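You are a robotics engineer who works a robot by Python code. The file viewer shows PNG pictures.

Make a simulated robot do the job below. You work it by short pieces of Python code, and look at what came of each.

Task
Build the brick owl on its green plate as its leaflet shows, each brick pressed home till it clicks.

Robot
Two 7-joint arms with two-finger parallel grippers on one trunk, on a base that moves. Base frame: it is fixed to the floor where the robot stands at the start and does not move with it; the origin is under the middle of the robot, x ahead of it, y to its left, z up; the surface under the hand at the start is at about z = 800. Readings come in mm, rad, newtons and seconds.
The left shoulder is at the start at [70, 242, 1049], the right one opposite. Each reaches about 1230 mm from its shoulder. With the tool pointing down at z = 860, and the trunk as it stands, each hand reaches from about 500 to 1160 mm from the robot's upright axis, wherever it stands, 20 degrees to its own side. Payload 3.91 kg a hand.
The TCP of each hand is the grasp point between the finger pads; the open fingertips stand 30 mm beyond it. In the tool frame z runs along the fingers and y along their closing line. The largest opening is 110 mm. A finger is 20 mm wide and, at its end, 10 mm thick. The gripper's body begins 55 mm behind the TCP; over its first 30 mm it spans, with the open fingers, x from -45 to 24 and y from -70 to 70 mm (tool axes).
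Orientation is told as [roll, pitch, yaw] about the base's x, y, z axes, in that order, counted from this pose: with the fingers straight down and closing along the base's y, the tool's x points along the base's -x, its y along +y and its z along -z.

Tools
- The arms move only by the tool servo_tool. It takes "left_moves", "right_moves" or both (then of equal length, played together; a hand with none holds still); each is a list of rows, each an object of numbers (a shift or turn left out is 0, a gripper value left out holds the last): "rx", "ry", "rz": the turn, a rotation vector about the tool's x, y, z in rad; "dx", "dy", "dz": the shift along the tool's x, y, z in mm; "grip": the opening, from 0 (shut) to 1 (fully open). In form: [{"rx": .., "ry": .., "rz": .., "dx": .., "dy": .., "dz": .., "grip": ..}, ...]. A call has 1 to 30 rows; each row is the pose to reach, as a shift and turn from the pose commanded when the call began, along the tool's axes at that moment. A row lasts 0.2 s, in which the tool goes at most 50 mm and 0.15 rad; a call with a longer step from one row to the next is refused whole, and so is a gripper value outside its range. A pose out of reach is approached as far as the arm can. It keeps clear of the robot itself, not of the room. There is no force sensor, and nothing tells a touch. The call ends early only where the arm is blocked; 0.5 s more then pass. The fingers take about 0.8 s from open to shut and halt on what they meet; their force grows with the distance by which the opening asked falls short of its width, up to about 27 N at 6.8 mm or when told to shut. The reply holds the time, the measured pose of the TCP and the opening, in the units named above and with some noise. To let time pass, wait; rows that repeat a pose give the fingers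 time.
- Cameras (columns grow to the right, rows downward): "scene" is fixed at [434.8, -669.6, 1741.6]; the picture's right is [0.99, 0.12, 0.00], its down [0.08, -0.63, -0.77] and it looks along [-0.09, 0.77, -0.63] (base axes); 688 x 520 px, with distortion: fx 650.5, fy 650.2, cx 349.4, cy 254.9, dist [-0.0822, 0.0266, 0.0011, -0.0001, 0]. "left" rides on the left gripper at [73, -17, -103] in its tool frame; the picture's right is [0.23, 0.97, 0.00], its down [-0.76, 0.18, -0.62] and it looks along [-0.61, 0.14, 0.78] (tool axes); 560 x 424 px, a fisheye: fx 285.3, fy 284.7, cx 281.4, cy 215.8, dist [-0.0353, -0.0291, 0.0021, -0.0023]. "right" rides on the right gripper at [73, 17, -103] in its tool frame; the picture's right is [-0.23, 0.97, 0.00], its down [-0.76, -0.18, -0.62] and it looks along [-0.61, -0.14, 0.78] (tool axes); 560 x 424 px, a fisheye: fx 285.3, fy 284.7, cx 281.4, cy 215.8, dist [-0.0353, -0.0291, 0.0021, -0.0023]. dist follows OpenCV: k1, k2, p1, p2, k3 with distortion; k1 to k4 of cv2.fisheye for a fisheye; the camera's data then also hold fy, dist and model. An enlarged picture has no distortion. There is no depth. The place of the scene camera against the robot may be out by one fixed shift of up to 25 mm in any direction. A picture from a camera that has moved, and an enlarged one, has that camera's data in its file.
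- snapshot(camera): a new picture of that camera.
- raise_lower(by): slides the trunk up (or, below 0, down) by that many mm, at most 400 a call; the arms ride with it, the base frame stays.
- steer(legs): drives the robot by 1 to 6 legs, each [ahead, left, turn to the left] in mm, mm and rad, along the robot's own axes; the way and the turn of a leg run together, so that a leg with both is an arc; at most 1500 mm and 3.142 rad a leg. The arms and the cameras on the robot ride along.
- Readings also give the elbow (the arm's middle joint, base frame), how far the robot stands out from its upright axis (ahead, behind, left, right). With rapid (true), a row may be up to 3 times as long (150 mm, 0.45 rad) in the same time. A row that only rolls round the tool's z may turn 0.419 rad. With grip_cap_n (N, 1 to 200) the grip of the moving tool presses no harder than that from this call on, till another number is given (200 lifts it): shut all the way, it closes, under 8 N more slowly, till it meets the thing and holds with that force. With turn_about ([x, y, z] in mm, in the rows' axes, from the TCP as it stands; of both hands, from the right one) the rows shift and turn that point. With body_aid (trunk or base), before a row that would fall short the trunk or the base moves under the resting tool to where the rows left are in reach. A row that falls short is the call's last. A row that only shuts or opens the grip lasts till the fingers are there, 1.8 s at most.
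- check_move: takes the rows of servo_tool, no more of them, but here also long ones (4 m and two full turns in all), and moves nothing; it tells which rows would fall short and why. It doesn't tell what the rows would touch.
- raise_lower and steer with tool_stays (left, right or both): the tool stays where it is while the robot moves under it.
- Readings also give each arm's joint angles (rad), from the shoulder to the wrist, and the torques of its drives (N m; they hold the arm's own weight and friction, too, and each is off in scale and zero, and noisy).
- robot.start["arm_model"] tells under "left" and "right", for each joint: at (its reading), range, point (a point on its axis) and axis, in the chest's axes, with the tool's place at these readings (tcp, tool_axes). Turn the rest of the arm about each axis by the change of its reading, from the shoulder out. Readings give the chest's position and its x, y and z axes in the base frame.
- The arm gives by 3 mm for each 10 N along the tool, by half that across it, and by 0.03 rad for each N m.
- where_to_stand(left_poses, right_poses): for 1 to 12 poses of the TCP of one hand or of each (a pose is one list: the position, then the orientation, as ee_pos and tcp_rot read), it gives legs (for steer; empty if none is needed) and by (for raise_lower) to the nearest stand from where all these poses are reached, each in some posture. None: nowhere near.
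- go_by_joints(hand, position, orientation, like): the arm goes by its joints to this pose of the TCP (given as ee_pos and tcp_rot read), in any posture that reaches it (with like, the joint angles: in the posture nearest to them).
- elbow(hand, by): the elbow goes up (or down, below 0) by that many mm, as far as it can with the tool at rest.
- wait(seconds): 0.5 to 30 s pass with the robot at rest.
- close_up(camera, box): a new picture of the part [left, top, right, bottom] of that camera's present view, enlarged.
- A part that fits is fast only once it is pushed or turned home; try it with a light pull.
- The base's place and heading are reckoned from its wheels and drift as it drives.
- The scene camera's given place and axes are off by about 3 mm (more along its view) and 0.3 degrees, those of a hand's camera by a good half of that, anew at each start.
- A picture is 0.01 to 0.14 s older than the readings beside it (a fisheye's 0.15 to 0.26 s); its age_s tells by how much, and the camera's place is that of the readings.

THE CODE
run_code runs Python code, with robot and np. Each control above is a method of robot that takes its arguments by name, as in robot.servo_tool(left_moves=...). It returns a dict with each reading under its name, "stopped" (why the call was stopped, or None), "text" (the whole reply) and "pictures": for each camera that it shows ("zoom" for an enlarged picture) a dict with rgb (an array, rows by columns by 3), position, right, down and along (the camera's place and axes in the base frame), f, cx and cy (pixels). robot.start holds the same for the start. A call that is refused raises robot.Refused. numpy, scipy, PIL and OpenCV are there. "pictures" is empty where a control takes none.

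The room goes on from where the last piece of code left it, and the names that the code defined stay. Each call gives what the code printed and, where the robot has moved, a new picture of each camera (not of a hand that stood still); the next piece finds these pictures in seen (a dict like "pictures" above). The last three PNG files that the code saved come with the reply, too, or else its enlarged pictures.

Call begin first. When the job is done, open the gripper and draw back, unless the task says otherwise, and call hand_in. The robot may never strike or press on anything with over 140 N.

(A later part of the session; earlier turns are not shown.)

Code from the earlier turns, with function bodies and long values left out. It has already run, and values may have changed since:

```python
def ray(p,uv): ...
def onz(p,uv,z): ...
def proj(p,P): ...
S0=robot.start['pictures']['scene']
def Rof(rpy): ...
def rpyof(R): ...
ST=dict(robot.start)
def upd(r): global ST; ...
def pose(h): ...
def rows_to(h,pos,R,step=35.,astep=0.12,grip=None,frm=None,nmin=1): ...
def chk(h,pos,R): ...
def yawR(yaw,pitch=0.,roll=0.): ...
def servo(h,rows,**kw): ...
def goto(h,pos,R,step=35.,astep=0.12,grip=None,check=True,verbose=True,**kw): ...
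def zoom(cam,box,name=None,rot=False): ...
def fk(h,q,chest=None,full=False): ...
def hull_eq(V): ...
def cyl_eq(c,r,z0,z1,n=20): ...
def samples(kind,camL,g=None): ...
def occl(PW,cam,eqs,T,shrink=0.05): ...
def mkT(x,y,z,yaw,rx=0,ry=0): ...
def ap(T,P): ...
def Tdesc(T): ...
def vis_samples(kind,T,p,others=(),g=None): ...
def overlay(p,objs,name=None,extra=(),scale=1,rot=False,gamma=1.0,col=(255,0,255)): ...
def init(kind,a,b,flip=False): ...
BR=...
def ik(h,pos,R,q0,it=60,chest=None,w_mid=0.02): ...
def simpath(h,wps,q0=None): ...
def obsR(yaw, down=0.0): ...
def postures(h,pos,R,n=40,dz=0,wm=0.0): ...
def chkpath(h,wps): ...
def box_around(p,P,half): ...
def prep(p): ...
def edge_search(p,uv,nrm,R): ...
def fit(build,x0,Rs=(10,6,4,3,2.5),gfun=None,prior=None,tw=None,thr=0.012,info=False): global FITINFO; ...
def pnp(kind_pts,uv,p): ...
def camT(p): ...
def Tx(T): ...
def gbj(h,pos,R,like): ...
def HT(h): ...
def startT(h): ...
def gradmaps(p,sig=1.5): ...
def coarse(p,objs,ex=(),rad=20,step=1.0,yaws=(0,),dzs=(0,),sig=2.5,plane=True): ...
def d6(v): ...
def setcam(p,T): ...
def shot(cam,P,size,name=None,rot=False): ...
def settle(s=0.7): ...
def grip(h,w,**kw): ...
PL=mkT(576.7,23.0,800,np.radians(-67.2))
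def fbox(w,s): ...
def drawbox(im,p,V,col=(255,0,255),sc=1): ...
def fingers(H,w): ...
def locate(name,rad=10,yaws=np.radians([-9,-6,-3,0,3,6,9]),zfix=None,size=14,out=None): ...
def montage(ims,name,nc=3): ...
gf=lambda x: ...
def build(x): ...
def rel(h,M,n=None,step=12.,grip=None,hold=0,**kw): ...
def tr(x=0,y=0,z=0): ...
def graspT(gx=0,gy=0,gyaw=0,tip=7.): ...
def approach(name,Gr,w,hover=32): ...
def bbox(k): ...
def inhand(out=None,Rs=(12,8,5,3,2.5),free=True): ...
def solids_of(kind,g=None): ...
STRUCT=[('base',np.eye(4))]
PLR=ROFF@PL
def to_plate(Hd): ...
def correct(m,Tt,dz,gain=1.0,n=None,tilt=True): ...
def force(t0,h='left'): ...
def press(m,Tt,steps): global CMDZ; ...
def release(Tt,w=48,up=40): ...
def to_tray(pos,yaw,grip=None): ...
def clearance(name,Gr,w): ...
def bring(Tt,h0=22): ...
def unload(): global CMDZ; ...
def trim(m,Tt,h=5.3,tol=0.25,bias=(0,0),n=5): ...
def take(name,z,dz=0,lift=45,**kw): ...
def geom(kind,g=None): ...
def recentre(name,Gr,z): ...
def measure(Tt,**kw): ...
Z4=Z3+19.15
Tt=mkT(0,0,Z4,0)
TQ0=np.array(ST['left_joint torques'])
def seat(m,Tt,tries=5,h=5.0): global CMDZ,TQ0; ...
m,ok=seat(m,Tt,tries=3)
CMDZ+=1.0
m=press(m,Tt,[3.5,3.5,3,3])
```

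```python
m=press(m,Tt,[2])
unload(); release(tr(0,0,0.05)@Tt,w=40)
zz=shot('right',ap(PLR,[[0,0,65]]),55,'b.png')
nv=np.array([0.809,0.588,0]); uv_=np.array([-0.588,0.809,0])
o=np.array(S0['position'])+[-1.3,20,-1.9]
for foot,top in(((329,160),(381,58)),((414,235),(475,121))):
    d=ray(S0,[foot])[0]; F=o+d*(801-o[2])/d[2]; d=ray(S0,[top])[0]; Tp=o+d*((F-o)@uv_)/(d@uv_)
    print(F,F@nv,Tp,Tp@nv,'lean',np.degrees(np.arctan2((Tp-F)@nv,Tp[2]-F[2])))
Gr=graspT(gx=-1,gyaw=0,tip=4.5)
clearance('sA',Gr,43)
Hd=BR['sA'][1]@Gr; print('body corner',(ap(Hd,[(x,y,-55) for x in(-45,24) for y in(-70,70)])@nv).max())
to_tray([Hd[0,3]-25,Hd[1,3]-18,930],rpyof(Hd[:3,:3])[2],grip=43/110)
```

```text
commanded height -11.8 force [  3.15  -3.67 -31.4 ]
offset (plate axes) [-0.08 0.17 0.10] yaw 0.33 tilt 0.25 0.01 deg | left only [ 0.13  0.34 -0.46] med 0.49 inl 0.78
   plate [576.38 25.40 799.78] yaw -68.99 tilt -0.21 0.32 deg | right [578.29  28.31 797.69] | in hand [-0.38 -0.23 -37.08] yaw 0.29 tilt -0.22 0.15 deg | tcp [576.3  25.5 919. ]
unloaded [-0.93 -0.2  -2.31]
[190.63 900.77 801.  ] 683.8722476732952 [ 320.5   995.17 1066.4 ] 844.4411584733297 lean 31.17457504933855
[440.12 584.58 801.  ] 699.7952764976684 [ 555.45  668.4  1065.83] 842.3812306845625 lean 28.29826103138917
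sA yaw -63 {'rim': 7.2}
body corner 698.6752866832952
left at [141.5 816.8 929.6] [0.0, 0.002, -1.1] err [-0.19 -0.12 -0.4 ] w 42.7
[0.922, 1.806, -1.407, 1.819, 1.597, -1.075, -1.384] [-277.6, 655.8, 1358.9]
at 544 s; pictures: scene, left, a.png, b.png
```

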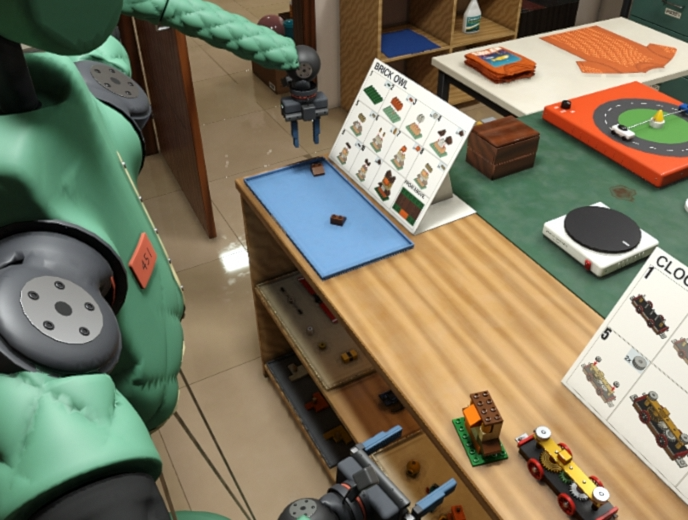

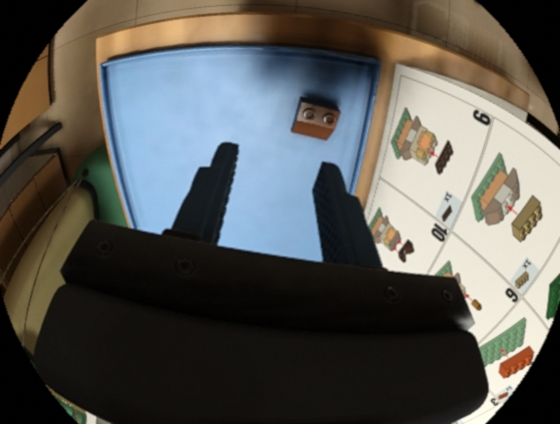

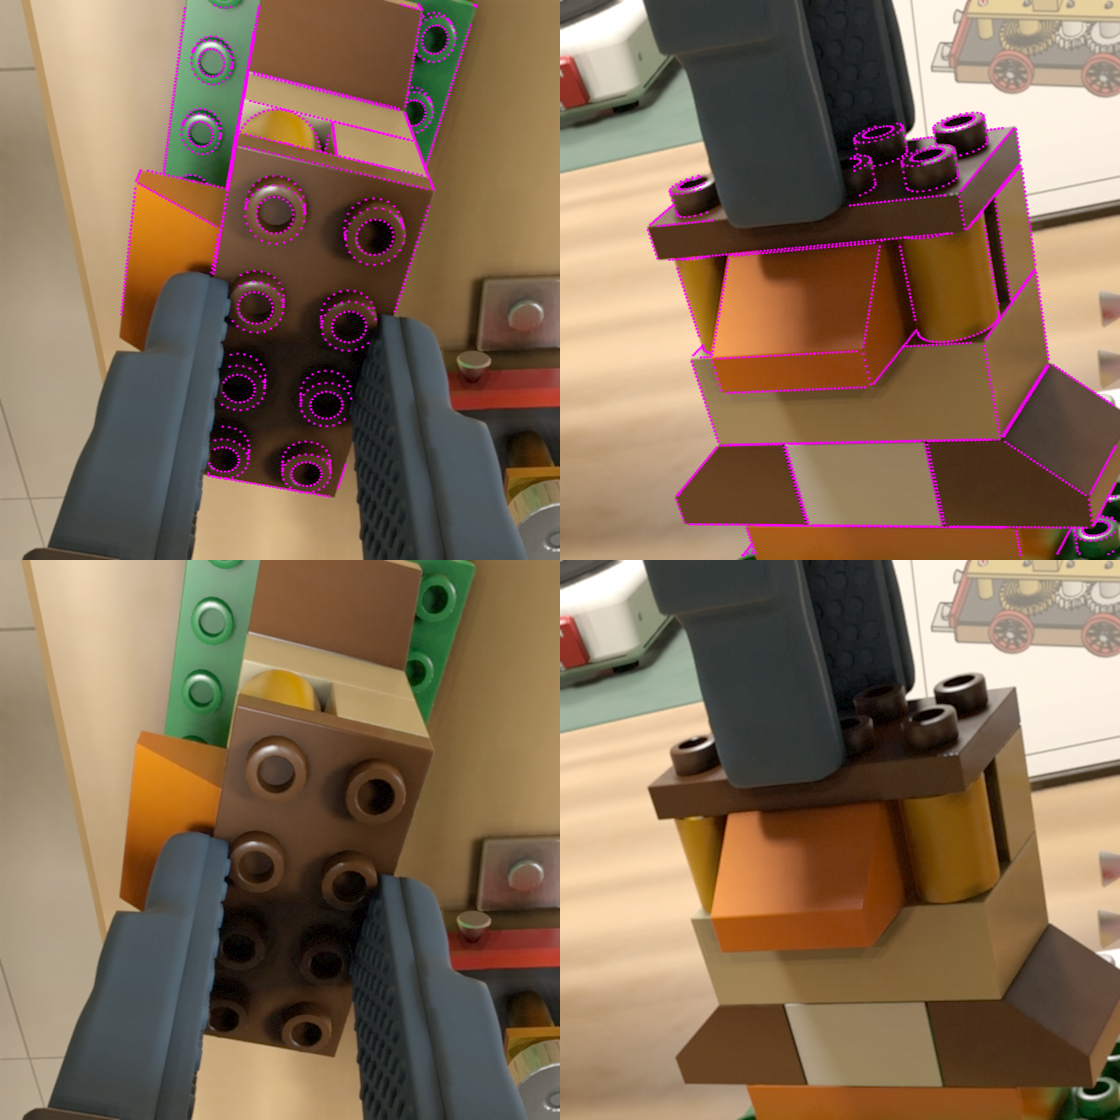

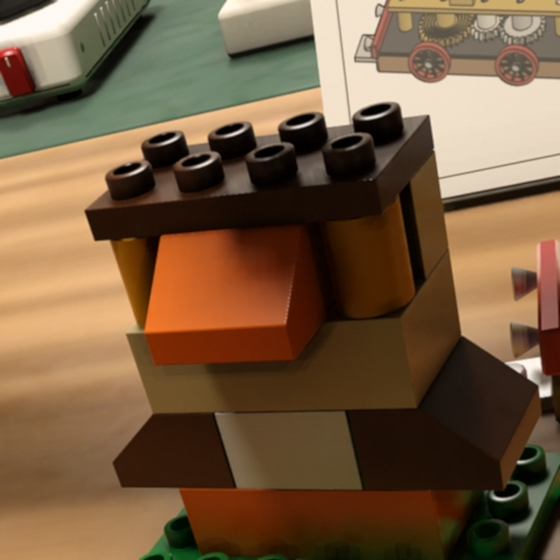

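```python
z=approach('sA',Gr,43)
e=np.linalg.inv(BR['sA'][1]@Gr)@z['H']
if np.abs(e[:3,3]).max()>1.0: z=recentre('sA',Gr,z)
z=take('sA',z)
Z5=Z4+6.4
Tt=mkT(-16,0,Z5,0); TOP=5
m=bring(Tt,h0=20)
correct(m,Tt,8); m=measure(Tt)
```

```text
left at [167.6 835.2 870.2] [0.0, 0.003, -1.099] err [0.91 0.28 0.2 ] w 42.7
sA [166.95 833.08 803.32] yaw -63.04 tilt 0.00 0.00 deg med 0.43 inl 0.70 f 1372.4
sA [166.40 832.57 803.39] yaw -63.14 tilt 0.00 0.00 deg med 0.29 inl 0.76 f 1252.0
sA [166.51 833.45 803.37] yaw -63.01 tilt 0.00 0.00 deg med 0.24 inl 0.81 f 1163.0
tool in brick frame [-0.86 -0.01 35.02] yaw -0.00 tilt 0.32 -0.11 deg reading [166.2 835.7 837.6]
closed 30.7
in hand [0.73 -0.15 -34.42] yaw -0.11 tilt -0.16 -0.37 deg med 0.27 inl 0.77 w 30.7
[1.169, 0.506, -1.37, 2.023, 1.246, -1.726, -0.044] [313.3, 520.9, 1113.8]
left at [571.2  39.7 940.1] [-0.0, 0.01, -1.2] err [-0.08 -0.57 -3.39] w 30.7
offset (plate axes) [1.54 1.37 17.56] yaw 0.06 tilt -0.36 0.32 deg | left only [ 1.76  1.46 17.11] med 0.51 inl 0.76
   plate [575.27 24.98 799.96] yaw -68.78 tilt 0.05 0.20 deg | right [579.39  28.69 799.01] | in hand [0.49 -0.27 -33.91] yaw 0.04 tilt -0.23 -0.08 deg | tcp [571.2  39.7 940.1]
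offset (plate axes) [-1.28 -0.34 8.53] yaw -0.30 tilt 0.23 0.34 deg | left only [-1.24 -0.35  8.66] med 0.53 inl 0.73
   plate [575.14 25.88 800.39] yaw -68.85 tilt -0.01 0.25 deg | right [579.42  28.47 798.98] | in hand [0.36 -0.28 -33.81] yaw 0.10 tilt -0.16 0.00 deg | tcp [569.2  42.6 931.8]
at 564 s; pictures: scene, left, c.png, a.png
```

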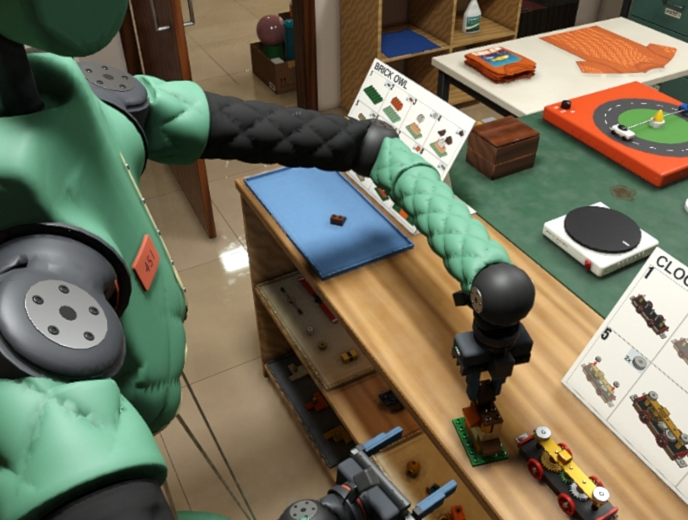

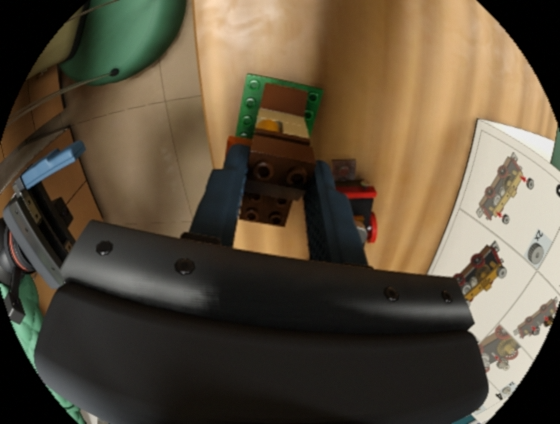

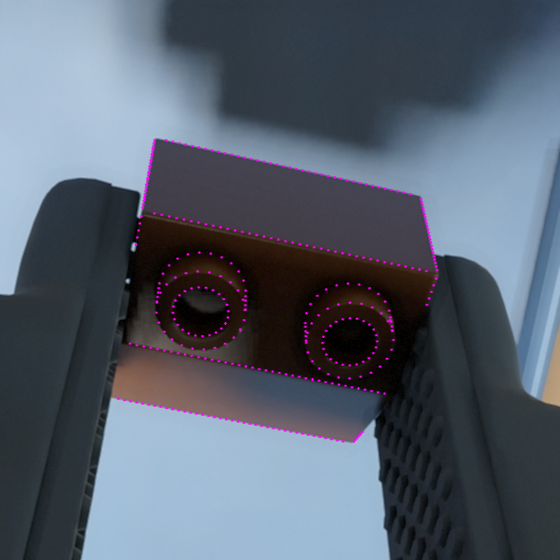

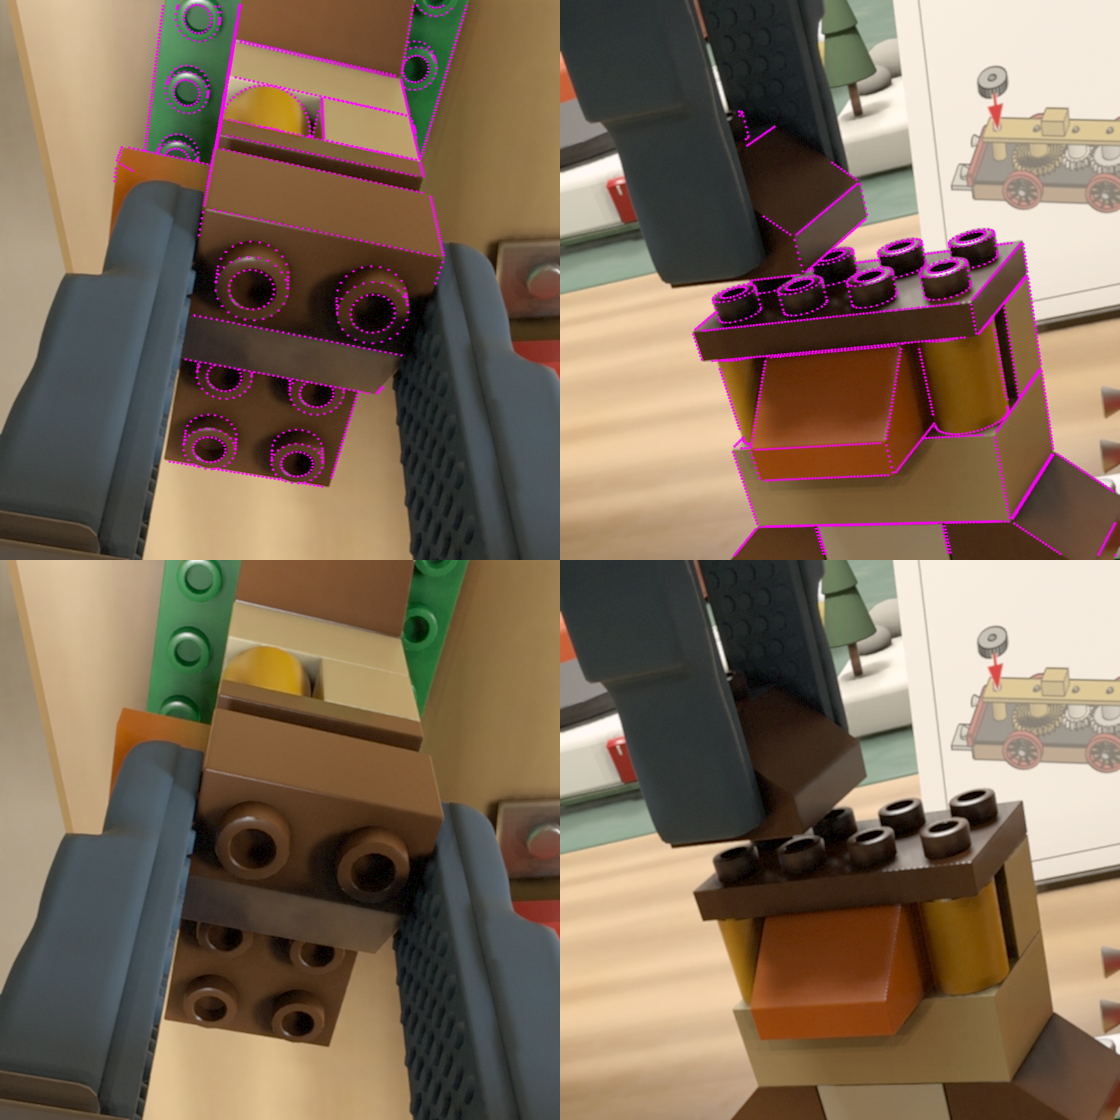

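```python
correct(m,Tt,5.5); m=measure(Tt)
m,ok=seat(m,Tt,tries=3); print(ok)
if ok: m=press(m,Tt,[3,3,3])
```

```text
offset (plate axes) [-0.56 -0.26 6.06] yaw 0.25 tilt 0.03 -0.09 deg | left only [-0.67 -0.32  6.38] med 0.51 inl 0.74
   plate [576.49 23.90 800.13] yaw -68.84 tilt 0.01 0.20 deg | right [579.36  28.35 799.04] | in hand [0.33 -0.27 -33.80] yaw 0.14 tilt -0.10 0.00 deg | tcp [570.   40.  928.8]
offset (plate axes) [-0.00 -0.13 5.21] yaw 0.23 tilt 0.10 -0.10 deg | left only [-0.1  -0.16  5.43] med 0.52 inl 0.75
commanded height 2.2 force [ 0.63 -0.82 -2.46]
offset (plate axes) [-0.04 -0.03 3.51] yaw 0.25 tilt 0.10 -0.06 deg | left only [-0.08 -0.05  3.68] med 0.55 inl 0.74
   plate [575.90 24.19 800.90] yaw -68.83 tilt 0.00 0.24 deg | right [579.69  28.26 798.95] | in hand [0.28 -0.26 -33.66] yaw 0.13 tilt -0.12 0.03 deg | tcp [570.1  39.3 927.1]
True
commanded height -0.8 force [ 0.79 -0.48 -9.9 ]
offset (plate axes) [-0.06 0.04 2.90] yaw 0.22 tilt 0.06 -0.08 deg | left only [-0.15  0.06  3.26] med 0.55 inl 0.74
   plate [576.02 24.66 801.29] yaw -68.86 tilt 0.02 0.21 deg | right [579.74  27.87 798.99] | in hand [0.23 -0.31 -33.65] yaw 0.14 tilt -0.14 0.04 deg | tcp [570.3  40.4 927. ]
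commanded height -3.8 force [  0.95  -0.59 -10.41]
offset (plate axes) [-0.06 -0.05 0.22] yaw 0.20 tilt 0.06 -0.31 deg | left only [-0.31 -0.07  0.66] med 0.56 inl 0.73
   plate [575.60 24.44 799.67] yaw -68.91 tilt -0.07 0.36 deg | right [579.81  28.03 798.95] | in hand [0.39 -0.31 -33.79] yaw 0.07 tilt -0.21 -0.04 deg | tcp [570.1  40.  922.6]
commanded height -6.8 force [  1.98  -1.93 -18.65]
offset (plate axes) [-0.02 -0.04 0.13] yaw 0.07 tilt 0.03 -0.46 deg | left only [-0.08  0.01  0.31] med 0.55 inl 0.74
   plate [575.61 24.50 799.54] yaw -68.90 tilt -0.03 0.40 deg | right [579.74  27.82 799.03] | in hand [0.44 -0.36 -33.87] yaw 0.02 tilt -0.27 -0.08 deg | tcp [570.1  40.1 922.5]
at 573 s; pictures: scene, left, a.png
```

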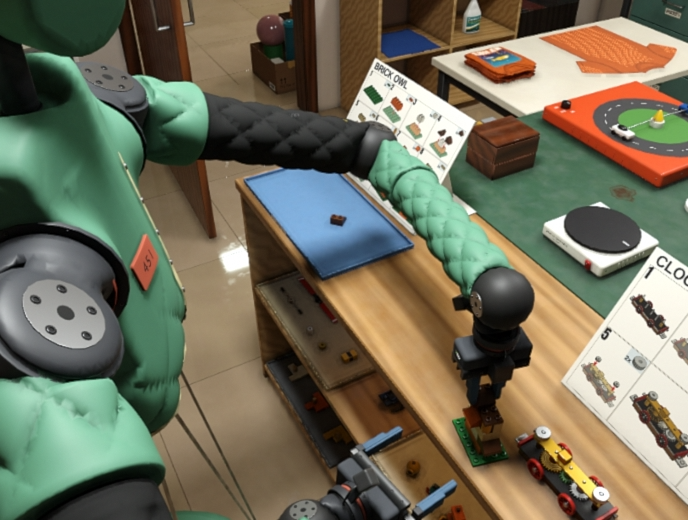

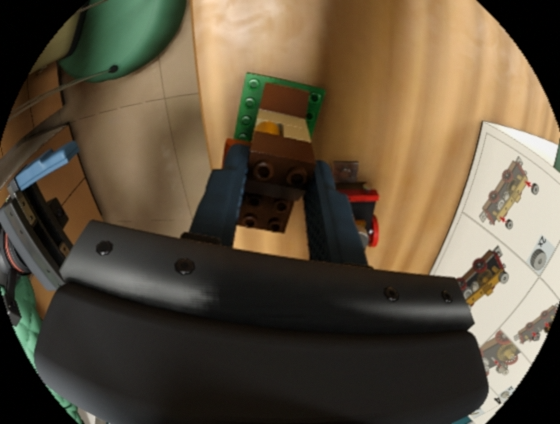

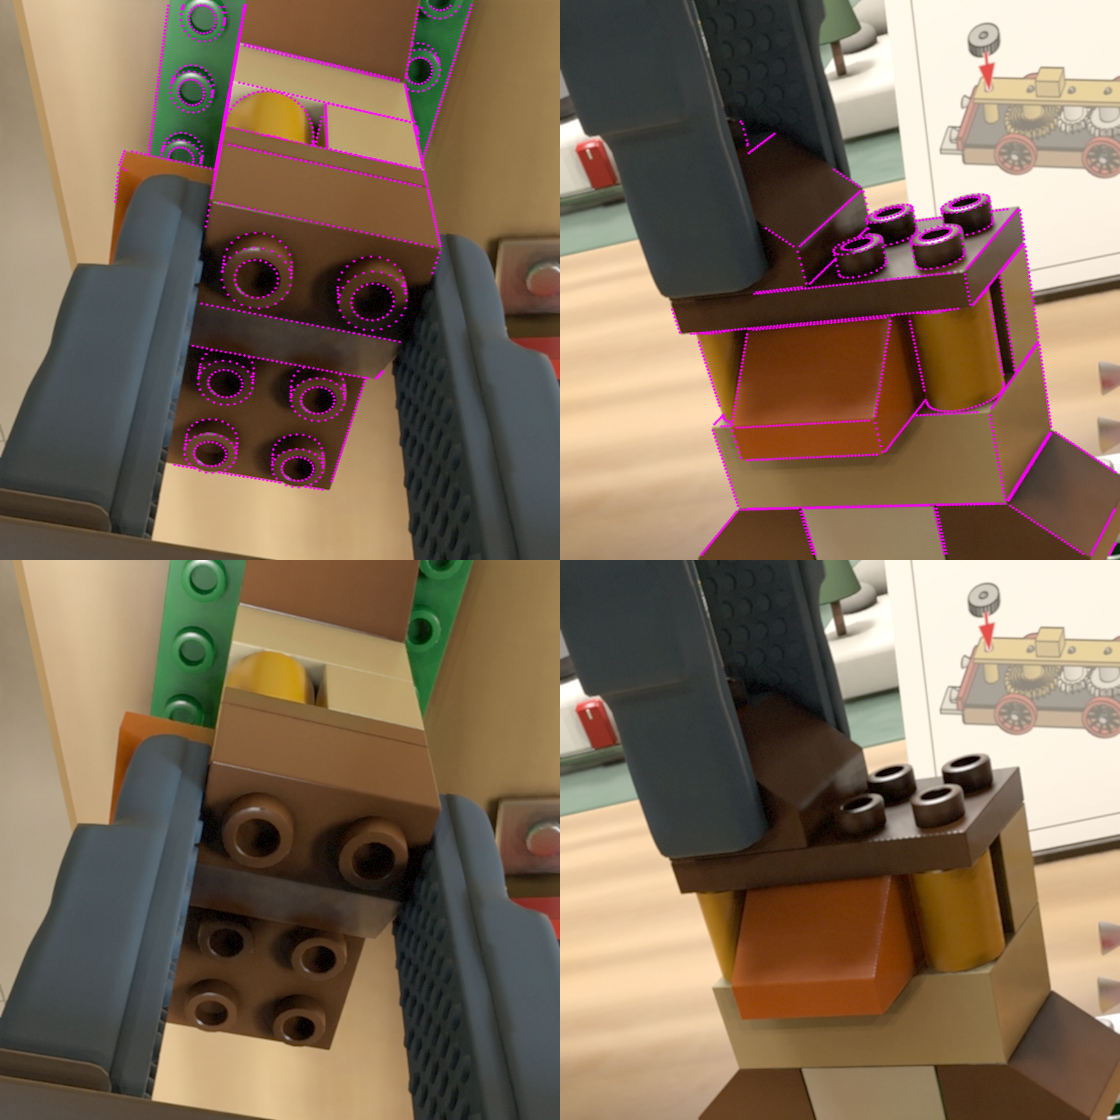

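```python
m=press(m,Tt,[1.5])
unload(); release(tr(0,0,0.1)@Tt,w=46)
zz=shot('right',ap(PLR,[[0,0,70]]),55,'b.png')
Gr=graspT(gx=-1,gyaw=np.pi,tip=4.5)
Hd=BR['sD'][1]@Gr; print(np.degrees(rpyof(Hd[:3,:3])))
to_tray([Hd[0,3],Hd[1,3],930],rpyof(Hd[:3,:3])[2])
z=approach('sD',Gr,46)
e=np.linalg.inv(BR['sD'][1]@Gr)@z['H']
if np.abs(e[:3,3]).max()>1.0: z=recentre('sD',Gr,z)
z=take('sD',z)
```

```text
commanded height -8.3 force [  2.7   -2.61 -24.52]
offset (plate axes) [0.17 -0.18 0.29] yaw -0.08 tilt -0.05 -0.21 deg | left only [ 0.18 -0.07  0.25] med 0.49 inl 0.74
   plate [575.84 24.29 799.43] yaw -68.84 tilt -0.06 0.12 deg | right [579.61  27.57 799.03] | in hand [0.46 -0.44 -33.90] yaw -0.06 tilt -0.37 -0.11 deg | tcp [570.2  40.1 922.5]
unloaded [-0.71  0.44 -1.8 ]
[   0.      0.   -101.81]
left at [253.8 616.1 931.5] [-0.005, -0.001, -1.78] err [1.01 0.25 1.5 ] w 45.8
[0.939, 1.644, -1.349, 2.133, 1.381, -1.204, -1.553] [-207.9, 678.9, 1314.0]
left at [254.1 614.9 869.8] [0.003, 0.001, -1.78] err [ 1.31 -0.95 -0.2 ] w 45.8
sD [252.97 616.77 803.26] yaw 78.20 tilt 0.00 0.00 deg med 0.35 inl 0.83 f 1305.6
sD [252.91 616.43 804.13] yaw 78.20 tilt 0.00 0.00 deg med 0.33 inl 0.82 f 1216.9
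sD [252.12 617.29 802.52] yaw 78.29 tilt 0.00 0.00 deg med 0.44 inl 0.81 f 1126.9
tool in brick frame [-1.07 0.26 34.52] yaw 179.67 tilt -0.11 0.34 deg reading [250.8 617.1 836.2]
closed 31.0
in hand [-0.99 -0.15 -32.97] yaw -179.85 tilt 0.00 0.16 deg med 0.43 inl 0.76 w 31.0
at 594 s; pictures: scene, left, b.png, a.png, c.png
```

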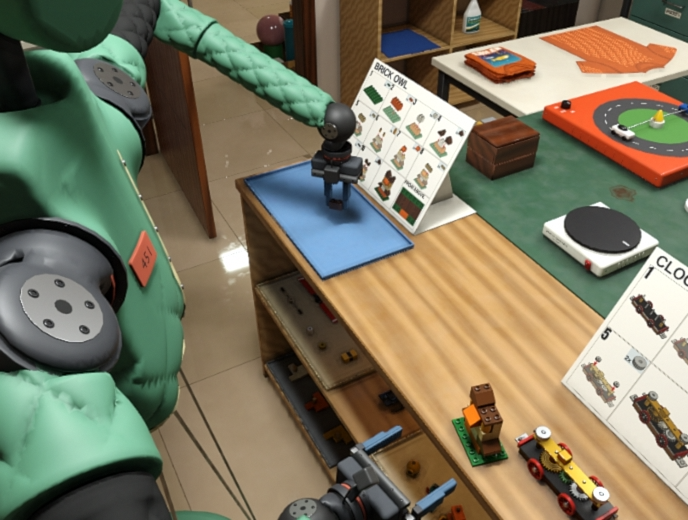

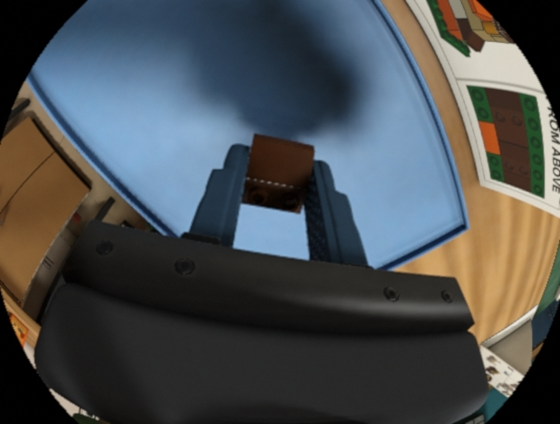

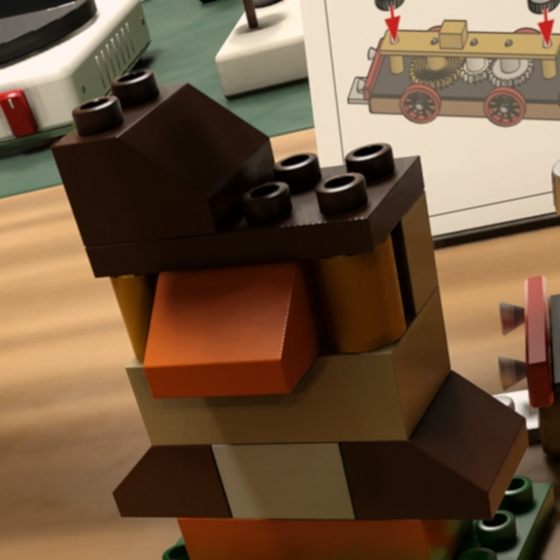

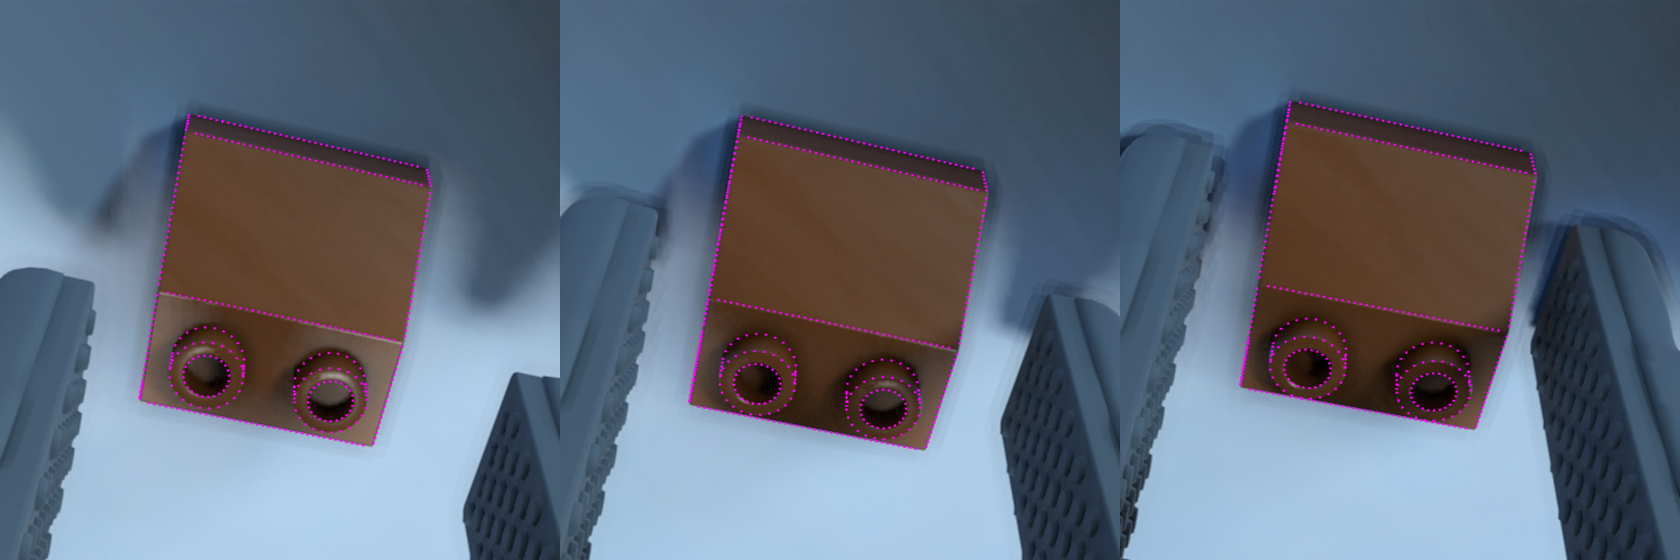

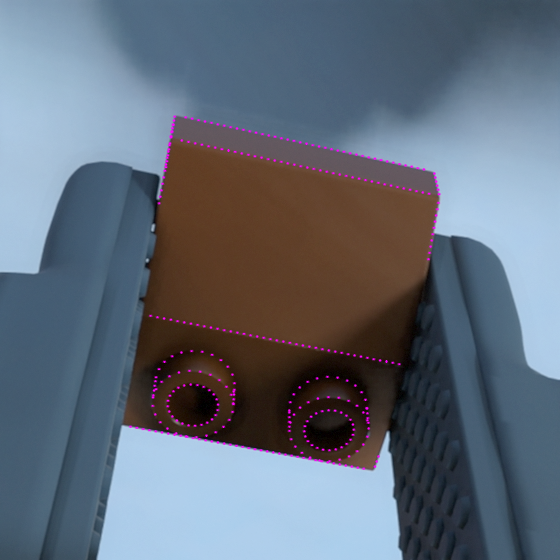

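```python
Tt=mkT(16,0,Z5+0.1,np.pi); TOP=3
m=bring(tr(1.5,0,0)@Tt,h0=33)
correct(m,tr(1.5,0,0)@Tt,12); m=measure(Tt)
correct(m,tr(1.3,0,0)@Tt,5.5); m=measure(Tt)
```

```text
[1.175, 0.438, -1.372, 1.984, 1.239, -1.735, -0.023] [342.4, 490.6, 1110.1]
left at [583.4   8.7 953.4] [0.0, 0.007, -1.197] err [ 0.45  1.92 -1.25] w 31.0
offset (plate axes) [-0.25 1.66 32.45] yaw 0.35 tilt 0.12 -0.10 deg | left only [-0.05  1.74 31.98] med 0.46 inl 0.82
   plate [575.46 24.25 799.76] yaw -68.67 tilt 0.02 0.17 deg | right [577.07  28.48 797.48] | in hand [-1.12 -0.20 -32.69] yaw -179.81 tilt -0.12 0.34 deg | tcp [583.4   8.7 953.4]
offset (plate axes) [0.44 0.14 12.62] yaw 0.05 tilt 0.11 0.01 deg | left only [ 0.5  -0.01 12.47] med 0.47 inl 0.80
   plate [576.52 24.58 799.77] yaw -68.81 tilt 0.08 0.09 deg | right [577.44  28.87 797.4 ] | in hand [-1.15 -0.06 -32.64] yaw -179.70 tilt -0.19 0.32 deg | tcp [583.9   9.2 933.5]
offset (plate axes) [2.28 0.61 5.40] yaw 0.09 tilt 0.28 -0.02 deg | left only [2.31 0.56 5.2 ] med 0.45 inl 0.83
   plate [575.11 24.46 800.08] yaw -68.72 tilt 0.05 0.17 deg | right [577.41  28.75 797.36] | in hand [-1.16 -0.01 -32.58] yaw -179.65 tilt -0.37 0.35 deg | tcp [581.5   7.3 927.5]
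at 607 s; pictures: scene, left, a.png
```

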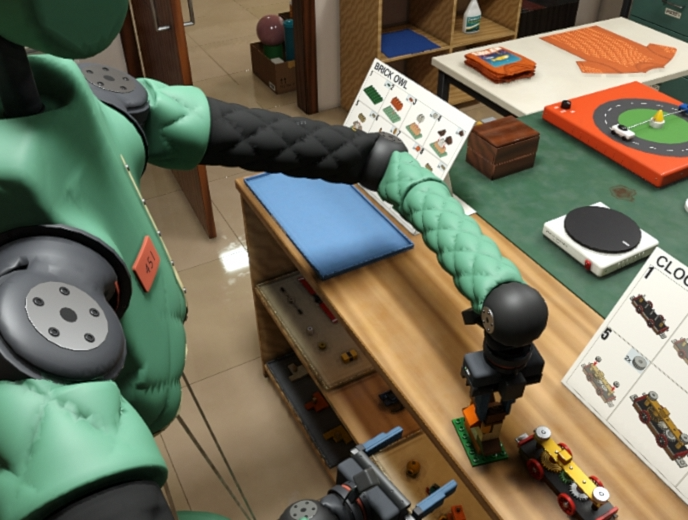

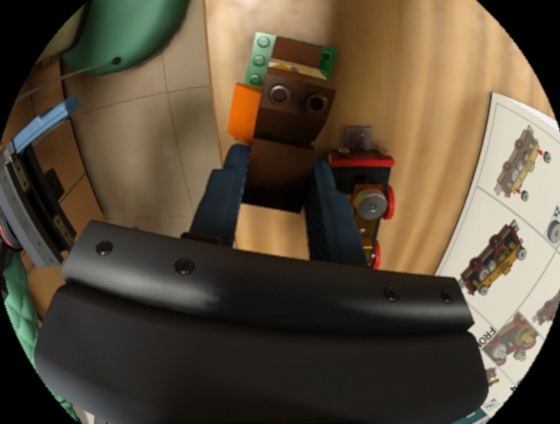

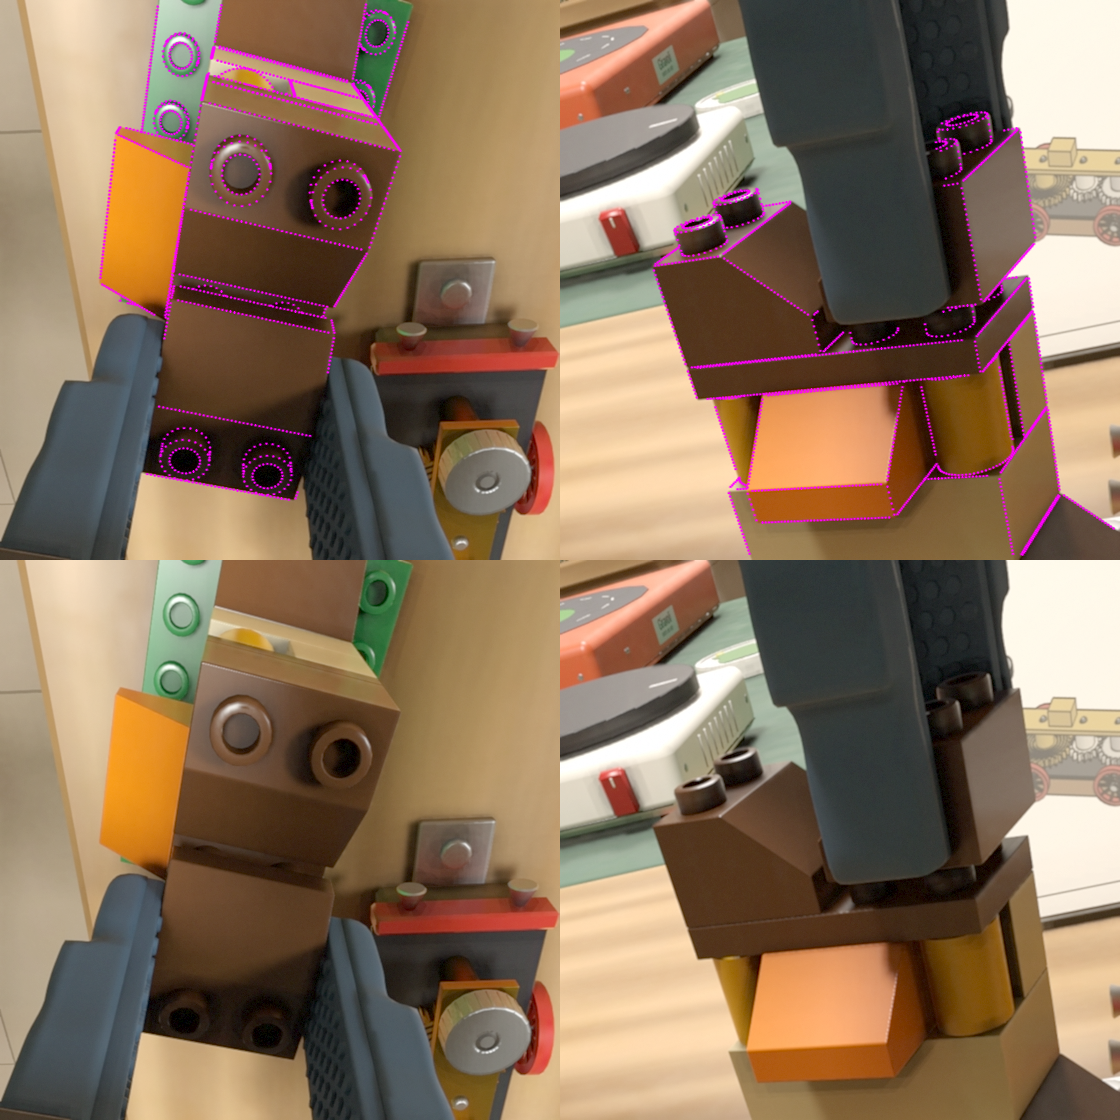

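```python
correct(m,tr(0.6,0,0)@Tt,5.4,tilt=False); m=measure(Tt)
m,ok=seat(m,Tt,tries=3,h=5.2); print(ok)
if ok: m=press(m,Tt,[3,3,3,1.5])
```

```text
offset (plate axes) [0.68 -1.05 5.87] yaw 0.16 tilt 0.39 -0.12 deg | left only [ 0.67 -0.9   5.73] med 0.43 inl 0.81
   plate [576.11 24.58 799.89] yaw -68.77 tilt 0.13 0.17 deg | right [577.26  28.64 797.44] | in hand [-1.11 -0.15 -32.61] yaw -179.55 tilt -0.46 0.42 deg | tcp [580.7   7.6 926.4]
offset (plate axes) [0.13 -0.64 5.12] yaw 0.22 tilt -0.13 0.01 deg | left only [ 0.14 -0.61  4.96] med 0.47 inl 0.81
offset (plate axes) [0.11 0.65 4.66] yaw -0.29 tilt -0.15 0.06 deg | left only [0.17 0.57 4.52] med 0.47 inl 0.82
offset (plate axes) [-0.26 0.10 5.16] yaw -0.20 tilt -0.05 0.11 deg | left only [-0.21  0.06  5.05] med 0.46 inl 0.81
commanded height 2.2 force [ 1.67 -0.07 -4.46]
offset (plate axes) [0.01 0.13 3.25] yaw 0.27 tilt -0.02 0.10 deg | left only [0.01 0.14 3.12] med 0.46 inl 0.82
   plate [574.66 25.62 799.79] yaw -69.44 tilt 0.02 0.14 deg | right [577.    29.65 797.31] | in hand [-1.13 -0.04 -32.58] yaw -179.55 tilt -0.66 0.42 deg | tcp [580.8   9.7 924.5]
True
commanded height -0.8 force [  0.8   -0.18 -10.26]
offset (plate axes) [0.02 0.15 2.90] yaw 0.27 tilt 0.03 0.10 deg | left only [0.07 0.15 2.73] med 0.45 inl 0.83
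   plate [574.81 25.59 799.77] yaw -69.40 tilt 0.06 0.21 deg | right [577.16  29.5  797.25] | in hand [-1.15 -0.03 -32.55] yaw -179.55 tilt -0.67 0.43 deg | tcp [580.9   9.5 924.1]
commanded height -3.8 force [  0.68   0.1  -11.07]
offset (plate axes) [-0.03 0.13 0.27] yaw 0.23 tilt -0.03 0.05 deg | left only [0.05 0.15 0.02] med 0.45 inl 0.81
   plate [574.68 25.66 799.74] yaw -69.39 tilt 0.04 0.21 deg | right [576.86  29.23 797.26] | in hand [-1.20 -0.05 -32.43] yaw -179.59 tilt -0.60 0.42 deg | tcp [580.9   9.4 920.8]
commanded height -6.8 force [  1.69  -1.02 -17.97]
offset (plate axes) [0.06 0.11 0.04] yaw 0.49 tilt 0.13 -0.14 deg | left only [ 0.02  0.16 -0.03] med 0.45 inl 0.81
   plate [574.91 25.13 799.76] yaw -69.37 tilt -0.01 0.24 deg | right [576.89  29.11 797.37] | in hand [-1.13 -0.08 -32.48] yaw -179.60 tilt -0.55 0.43 deg | tcp [581.    9.3 920.6]
commanded height -8.3 force [  2.21  -1.71 -21.1 ]
offset (plate axes) [0.07 0.09 0.04] yaw 0.51 tilt 0.16 -0.20 deg | left only [ 0.1   0.11 -0.14] med 0.44 inl 0.82
   plate [574.96 25.19 799.78] yaw -69.28 tilt 0.01 0.28 deg | right [576.97  29.3  797.24] | in hand [-1.13 -0.09 -32.48] yaw -179.57 tilt -0.52 0.45 deg | tcp [581.    9.3 920.6]
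at 618 s; pictures: scene, left, a.png
```

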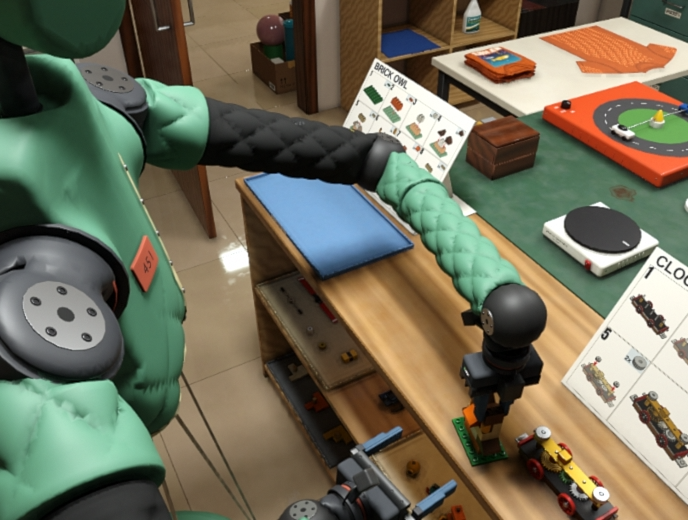

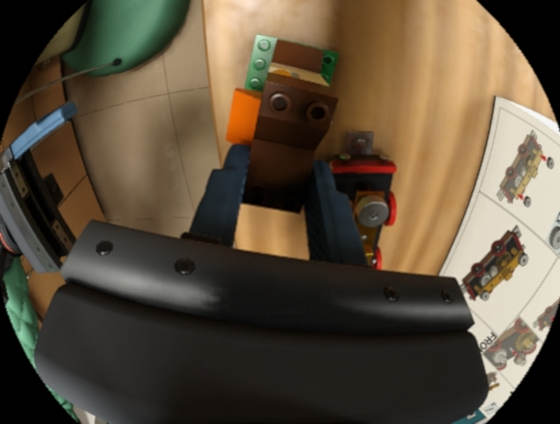

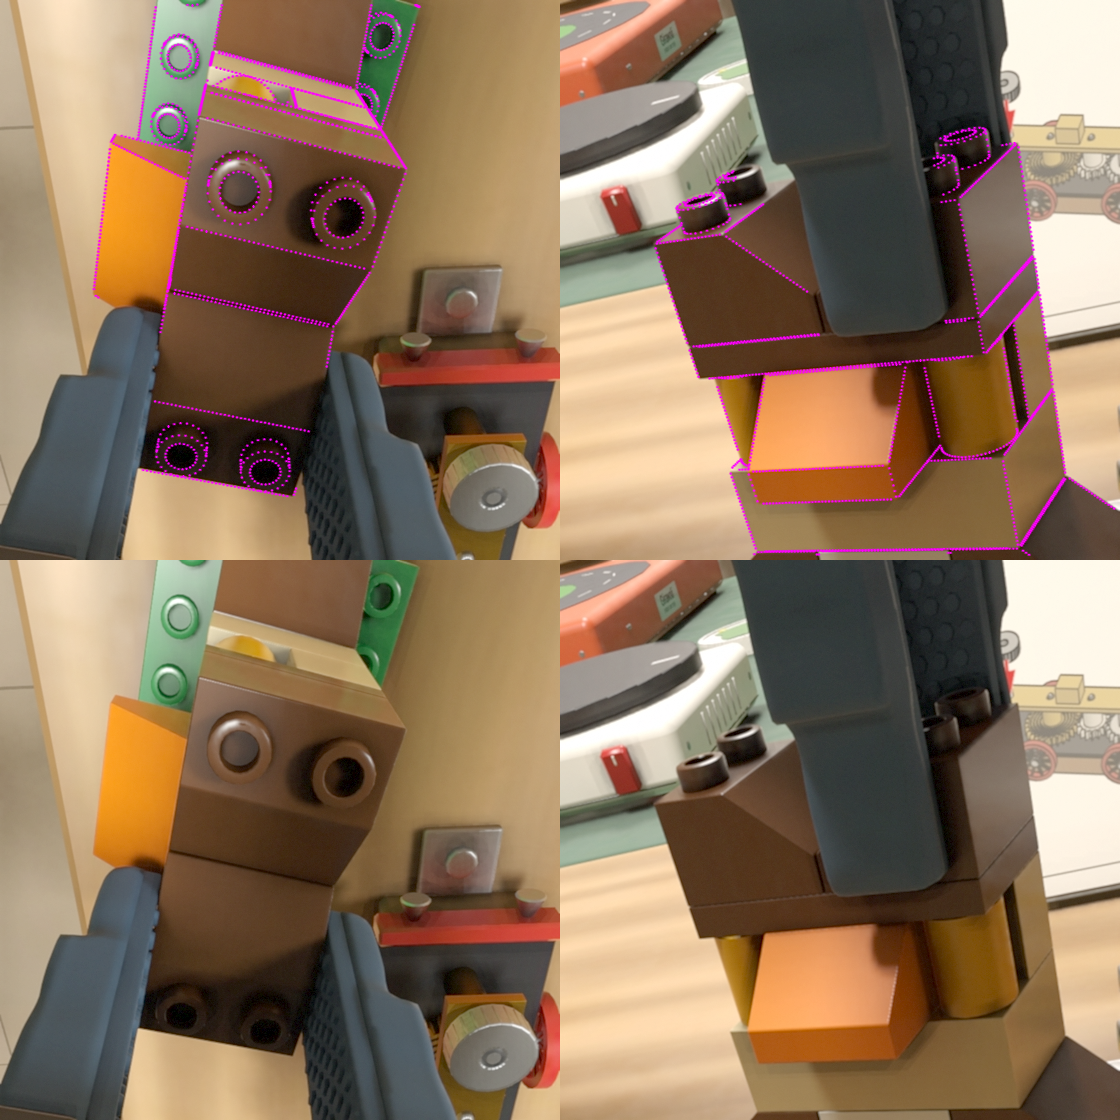

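```python
TOP=13
m=press(m,Tt,[CMDZ]); z0=m['zr']
m=press(m,Tt,[-3]); z1=m['zr']
m=press(m,Tt,[3.4]); z2=m['zr']
montage([(255*(p['rgb']/255.)**0.7).astype(np.uint8) for p in(z0,z1,z2)],'a.png')
```

```text
commanded height 0.0 force [-0.36 -0.17 -1.55]
offset (plate axes) [0.08 0.02 0.02] yaw 0.37 tilt 0.17 -0.07 deg | left only [0.04 0.06 0.06] med 0.48 inl 0.79
   plate [574.57 25.16 799.63] yaw -69.08 tilt -0.16 0.20 deg | right [576.36  29.13 797.48] | in hand [-1.05 -0.13 -32.70] yaw -179.64 tilt -0.51 0.42 deg | tcp [580.9   9.6 920.7]
commanded height 3.0 force [-0.38  0.41  0.25]
offset (plate axes) [0.09 0.03 -0.01] yaw 0.30 tilt 0.19 -0.04 deg | left only [ 0.16  0.02 -0.26] med 0.50 inl 0.80
   plate [573.85 25.09 801.94] yaw -69.09 tilt -0.24 0.41 deg | right [574.96  28.3  799.7 ] | in hand [-1.05 -0.10 -32.74] yaw -179.68 tilt -0.52 0.39 deg | tcp [580.5   9.3 923.4]
commanded height -0.4 force [-0.68 -0.2  -3.  ]
offset (plate axes) [0.04 -0.02 0.01] yaw 0.21 tilt 0.12 -0.01 deg | left only [ 0.12  0.02 -0.15] med 0.49 inl 0.79
   plate [573.70 25.99 799.20] yaw -68.90 tilt -0.15 0.18 deg | right [575.12  28.87 797.43] | in hand [-1.08 -0.14 -32.76] yaw -179.75 tilt -0.47 0.35 deg | tcp [580.   10.7 920.4]
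at 624 s; pictures: scene, a.png
```

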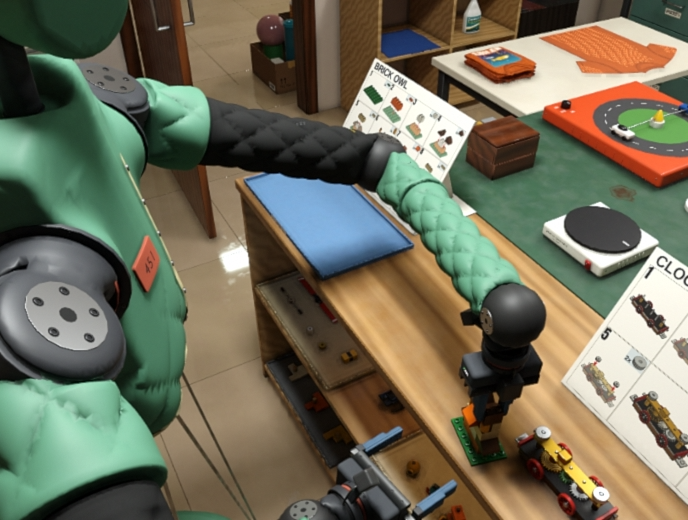

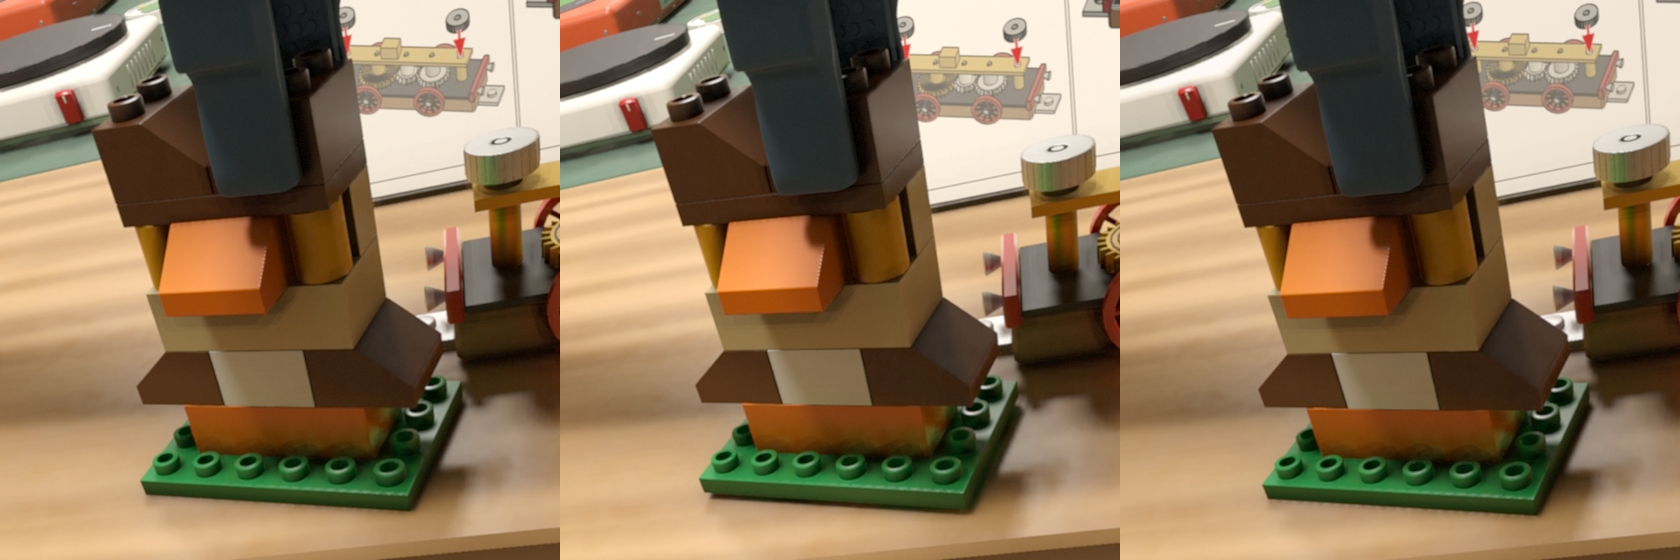

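```python
release(Tt,w=50,up=70)
def gam(p): return (255*(p['rgb']/255.)**0.7).astype(np.uint8)
allb=np.concatenate([ap(T,bbox(k)) for k,T in STRUCT])
goto('left',[520,150,1000],yawR(-1.2),grip=1.0); settle()
f1=shot('right',ap(PLR,allb),10)
f2=shot('left',ap(PL,allb),10)
goto('left',[590,90,1010],yawR(-2.0)); goto('left',[640,60,1010],yawR(-2.6)); settle()
f3=shot('left',ap(PL,allb),10)
f4=zoom('scene',[430,365,545,480])
print(ST['left_elbow'])
montage([gam(f1),gam(f2)[::-1,::-1],gam(f3)[::-1,::-1],f4['rgb']],'a.png',2)
# height of each brick against its nominal seat, from the front view
P=PLR@d6(fit(lambda x:[(f1,[(k,PLR@d6(x)@T) for k,T in STRUCT],[])],np.zeros(6),Rs=(6,4,2.5)))
x=fit(lambda x:[(f1,[(k,P@tr(0,0,x[i])@T) for i,(k,T) in enumerate(STRUCT)],[])],np.zeros(len(STRUCT)),Rs=(6,4,2.5),prior=lambda x:x*0.5,info=True)
print([(k,round(float(d),2)) for (k,T),d in zip(STRUCT,x)])
```

```text
left at [520.4 149.9 999.6] [-0.002, -0.001, -1.206] err [ 0.4 -0.1 -0.4] w 109.7
left at [ 591.5   90.3 1010.3] [0.0, 0.0, -1.998] err [1.5 0.3 0.3] w 109.7
left at [ 639.8   59.6 1010. ] [0.0, 0.001, -2.604] err [-0.2 -0.4  0. ] w 109.7
[367.4, 485.4, 1169.0]
n 3360 med 0.49 px inl 0.83
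[('base', -0.23), ('2x4', 0.27), ('2x2', -0.21), ('slope', 0.11), ('slope', 0.19), ('2x4', -0.38), ('round', -0.27), ('round', 0.34), ('slope', 0.06), ('1x4', 0.01), ('p2x4', 0.18), ('slope', -0.02), ('slope', -0.04)]
at 634 s; pictures: scene, left, a.png
```

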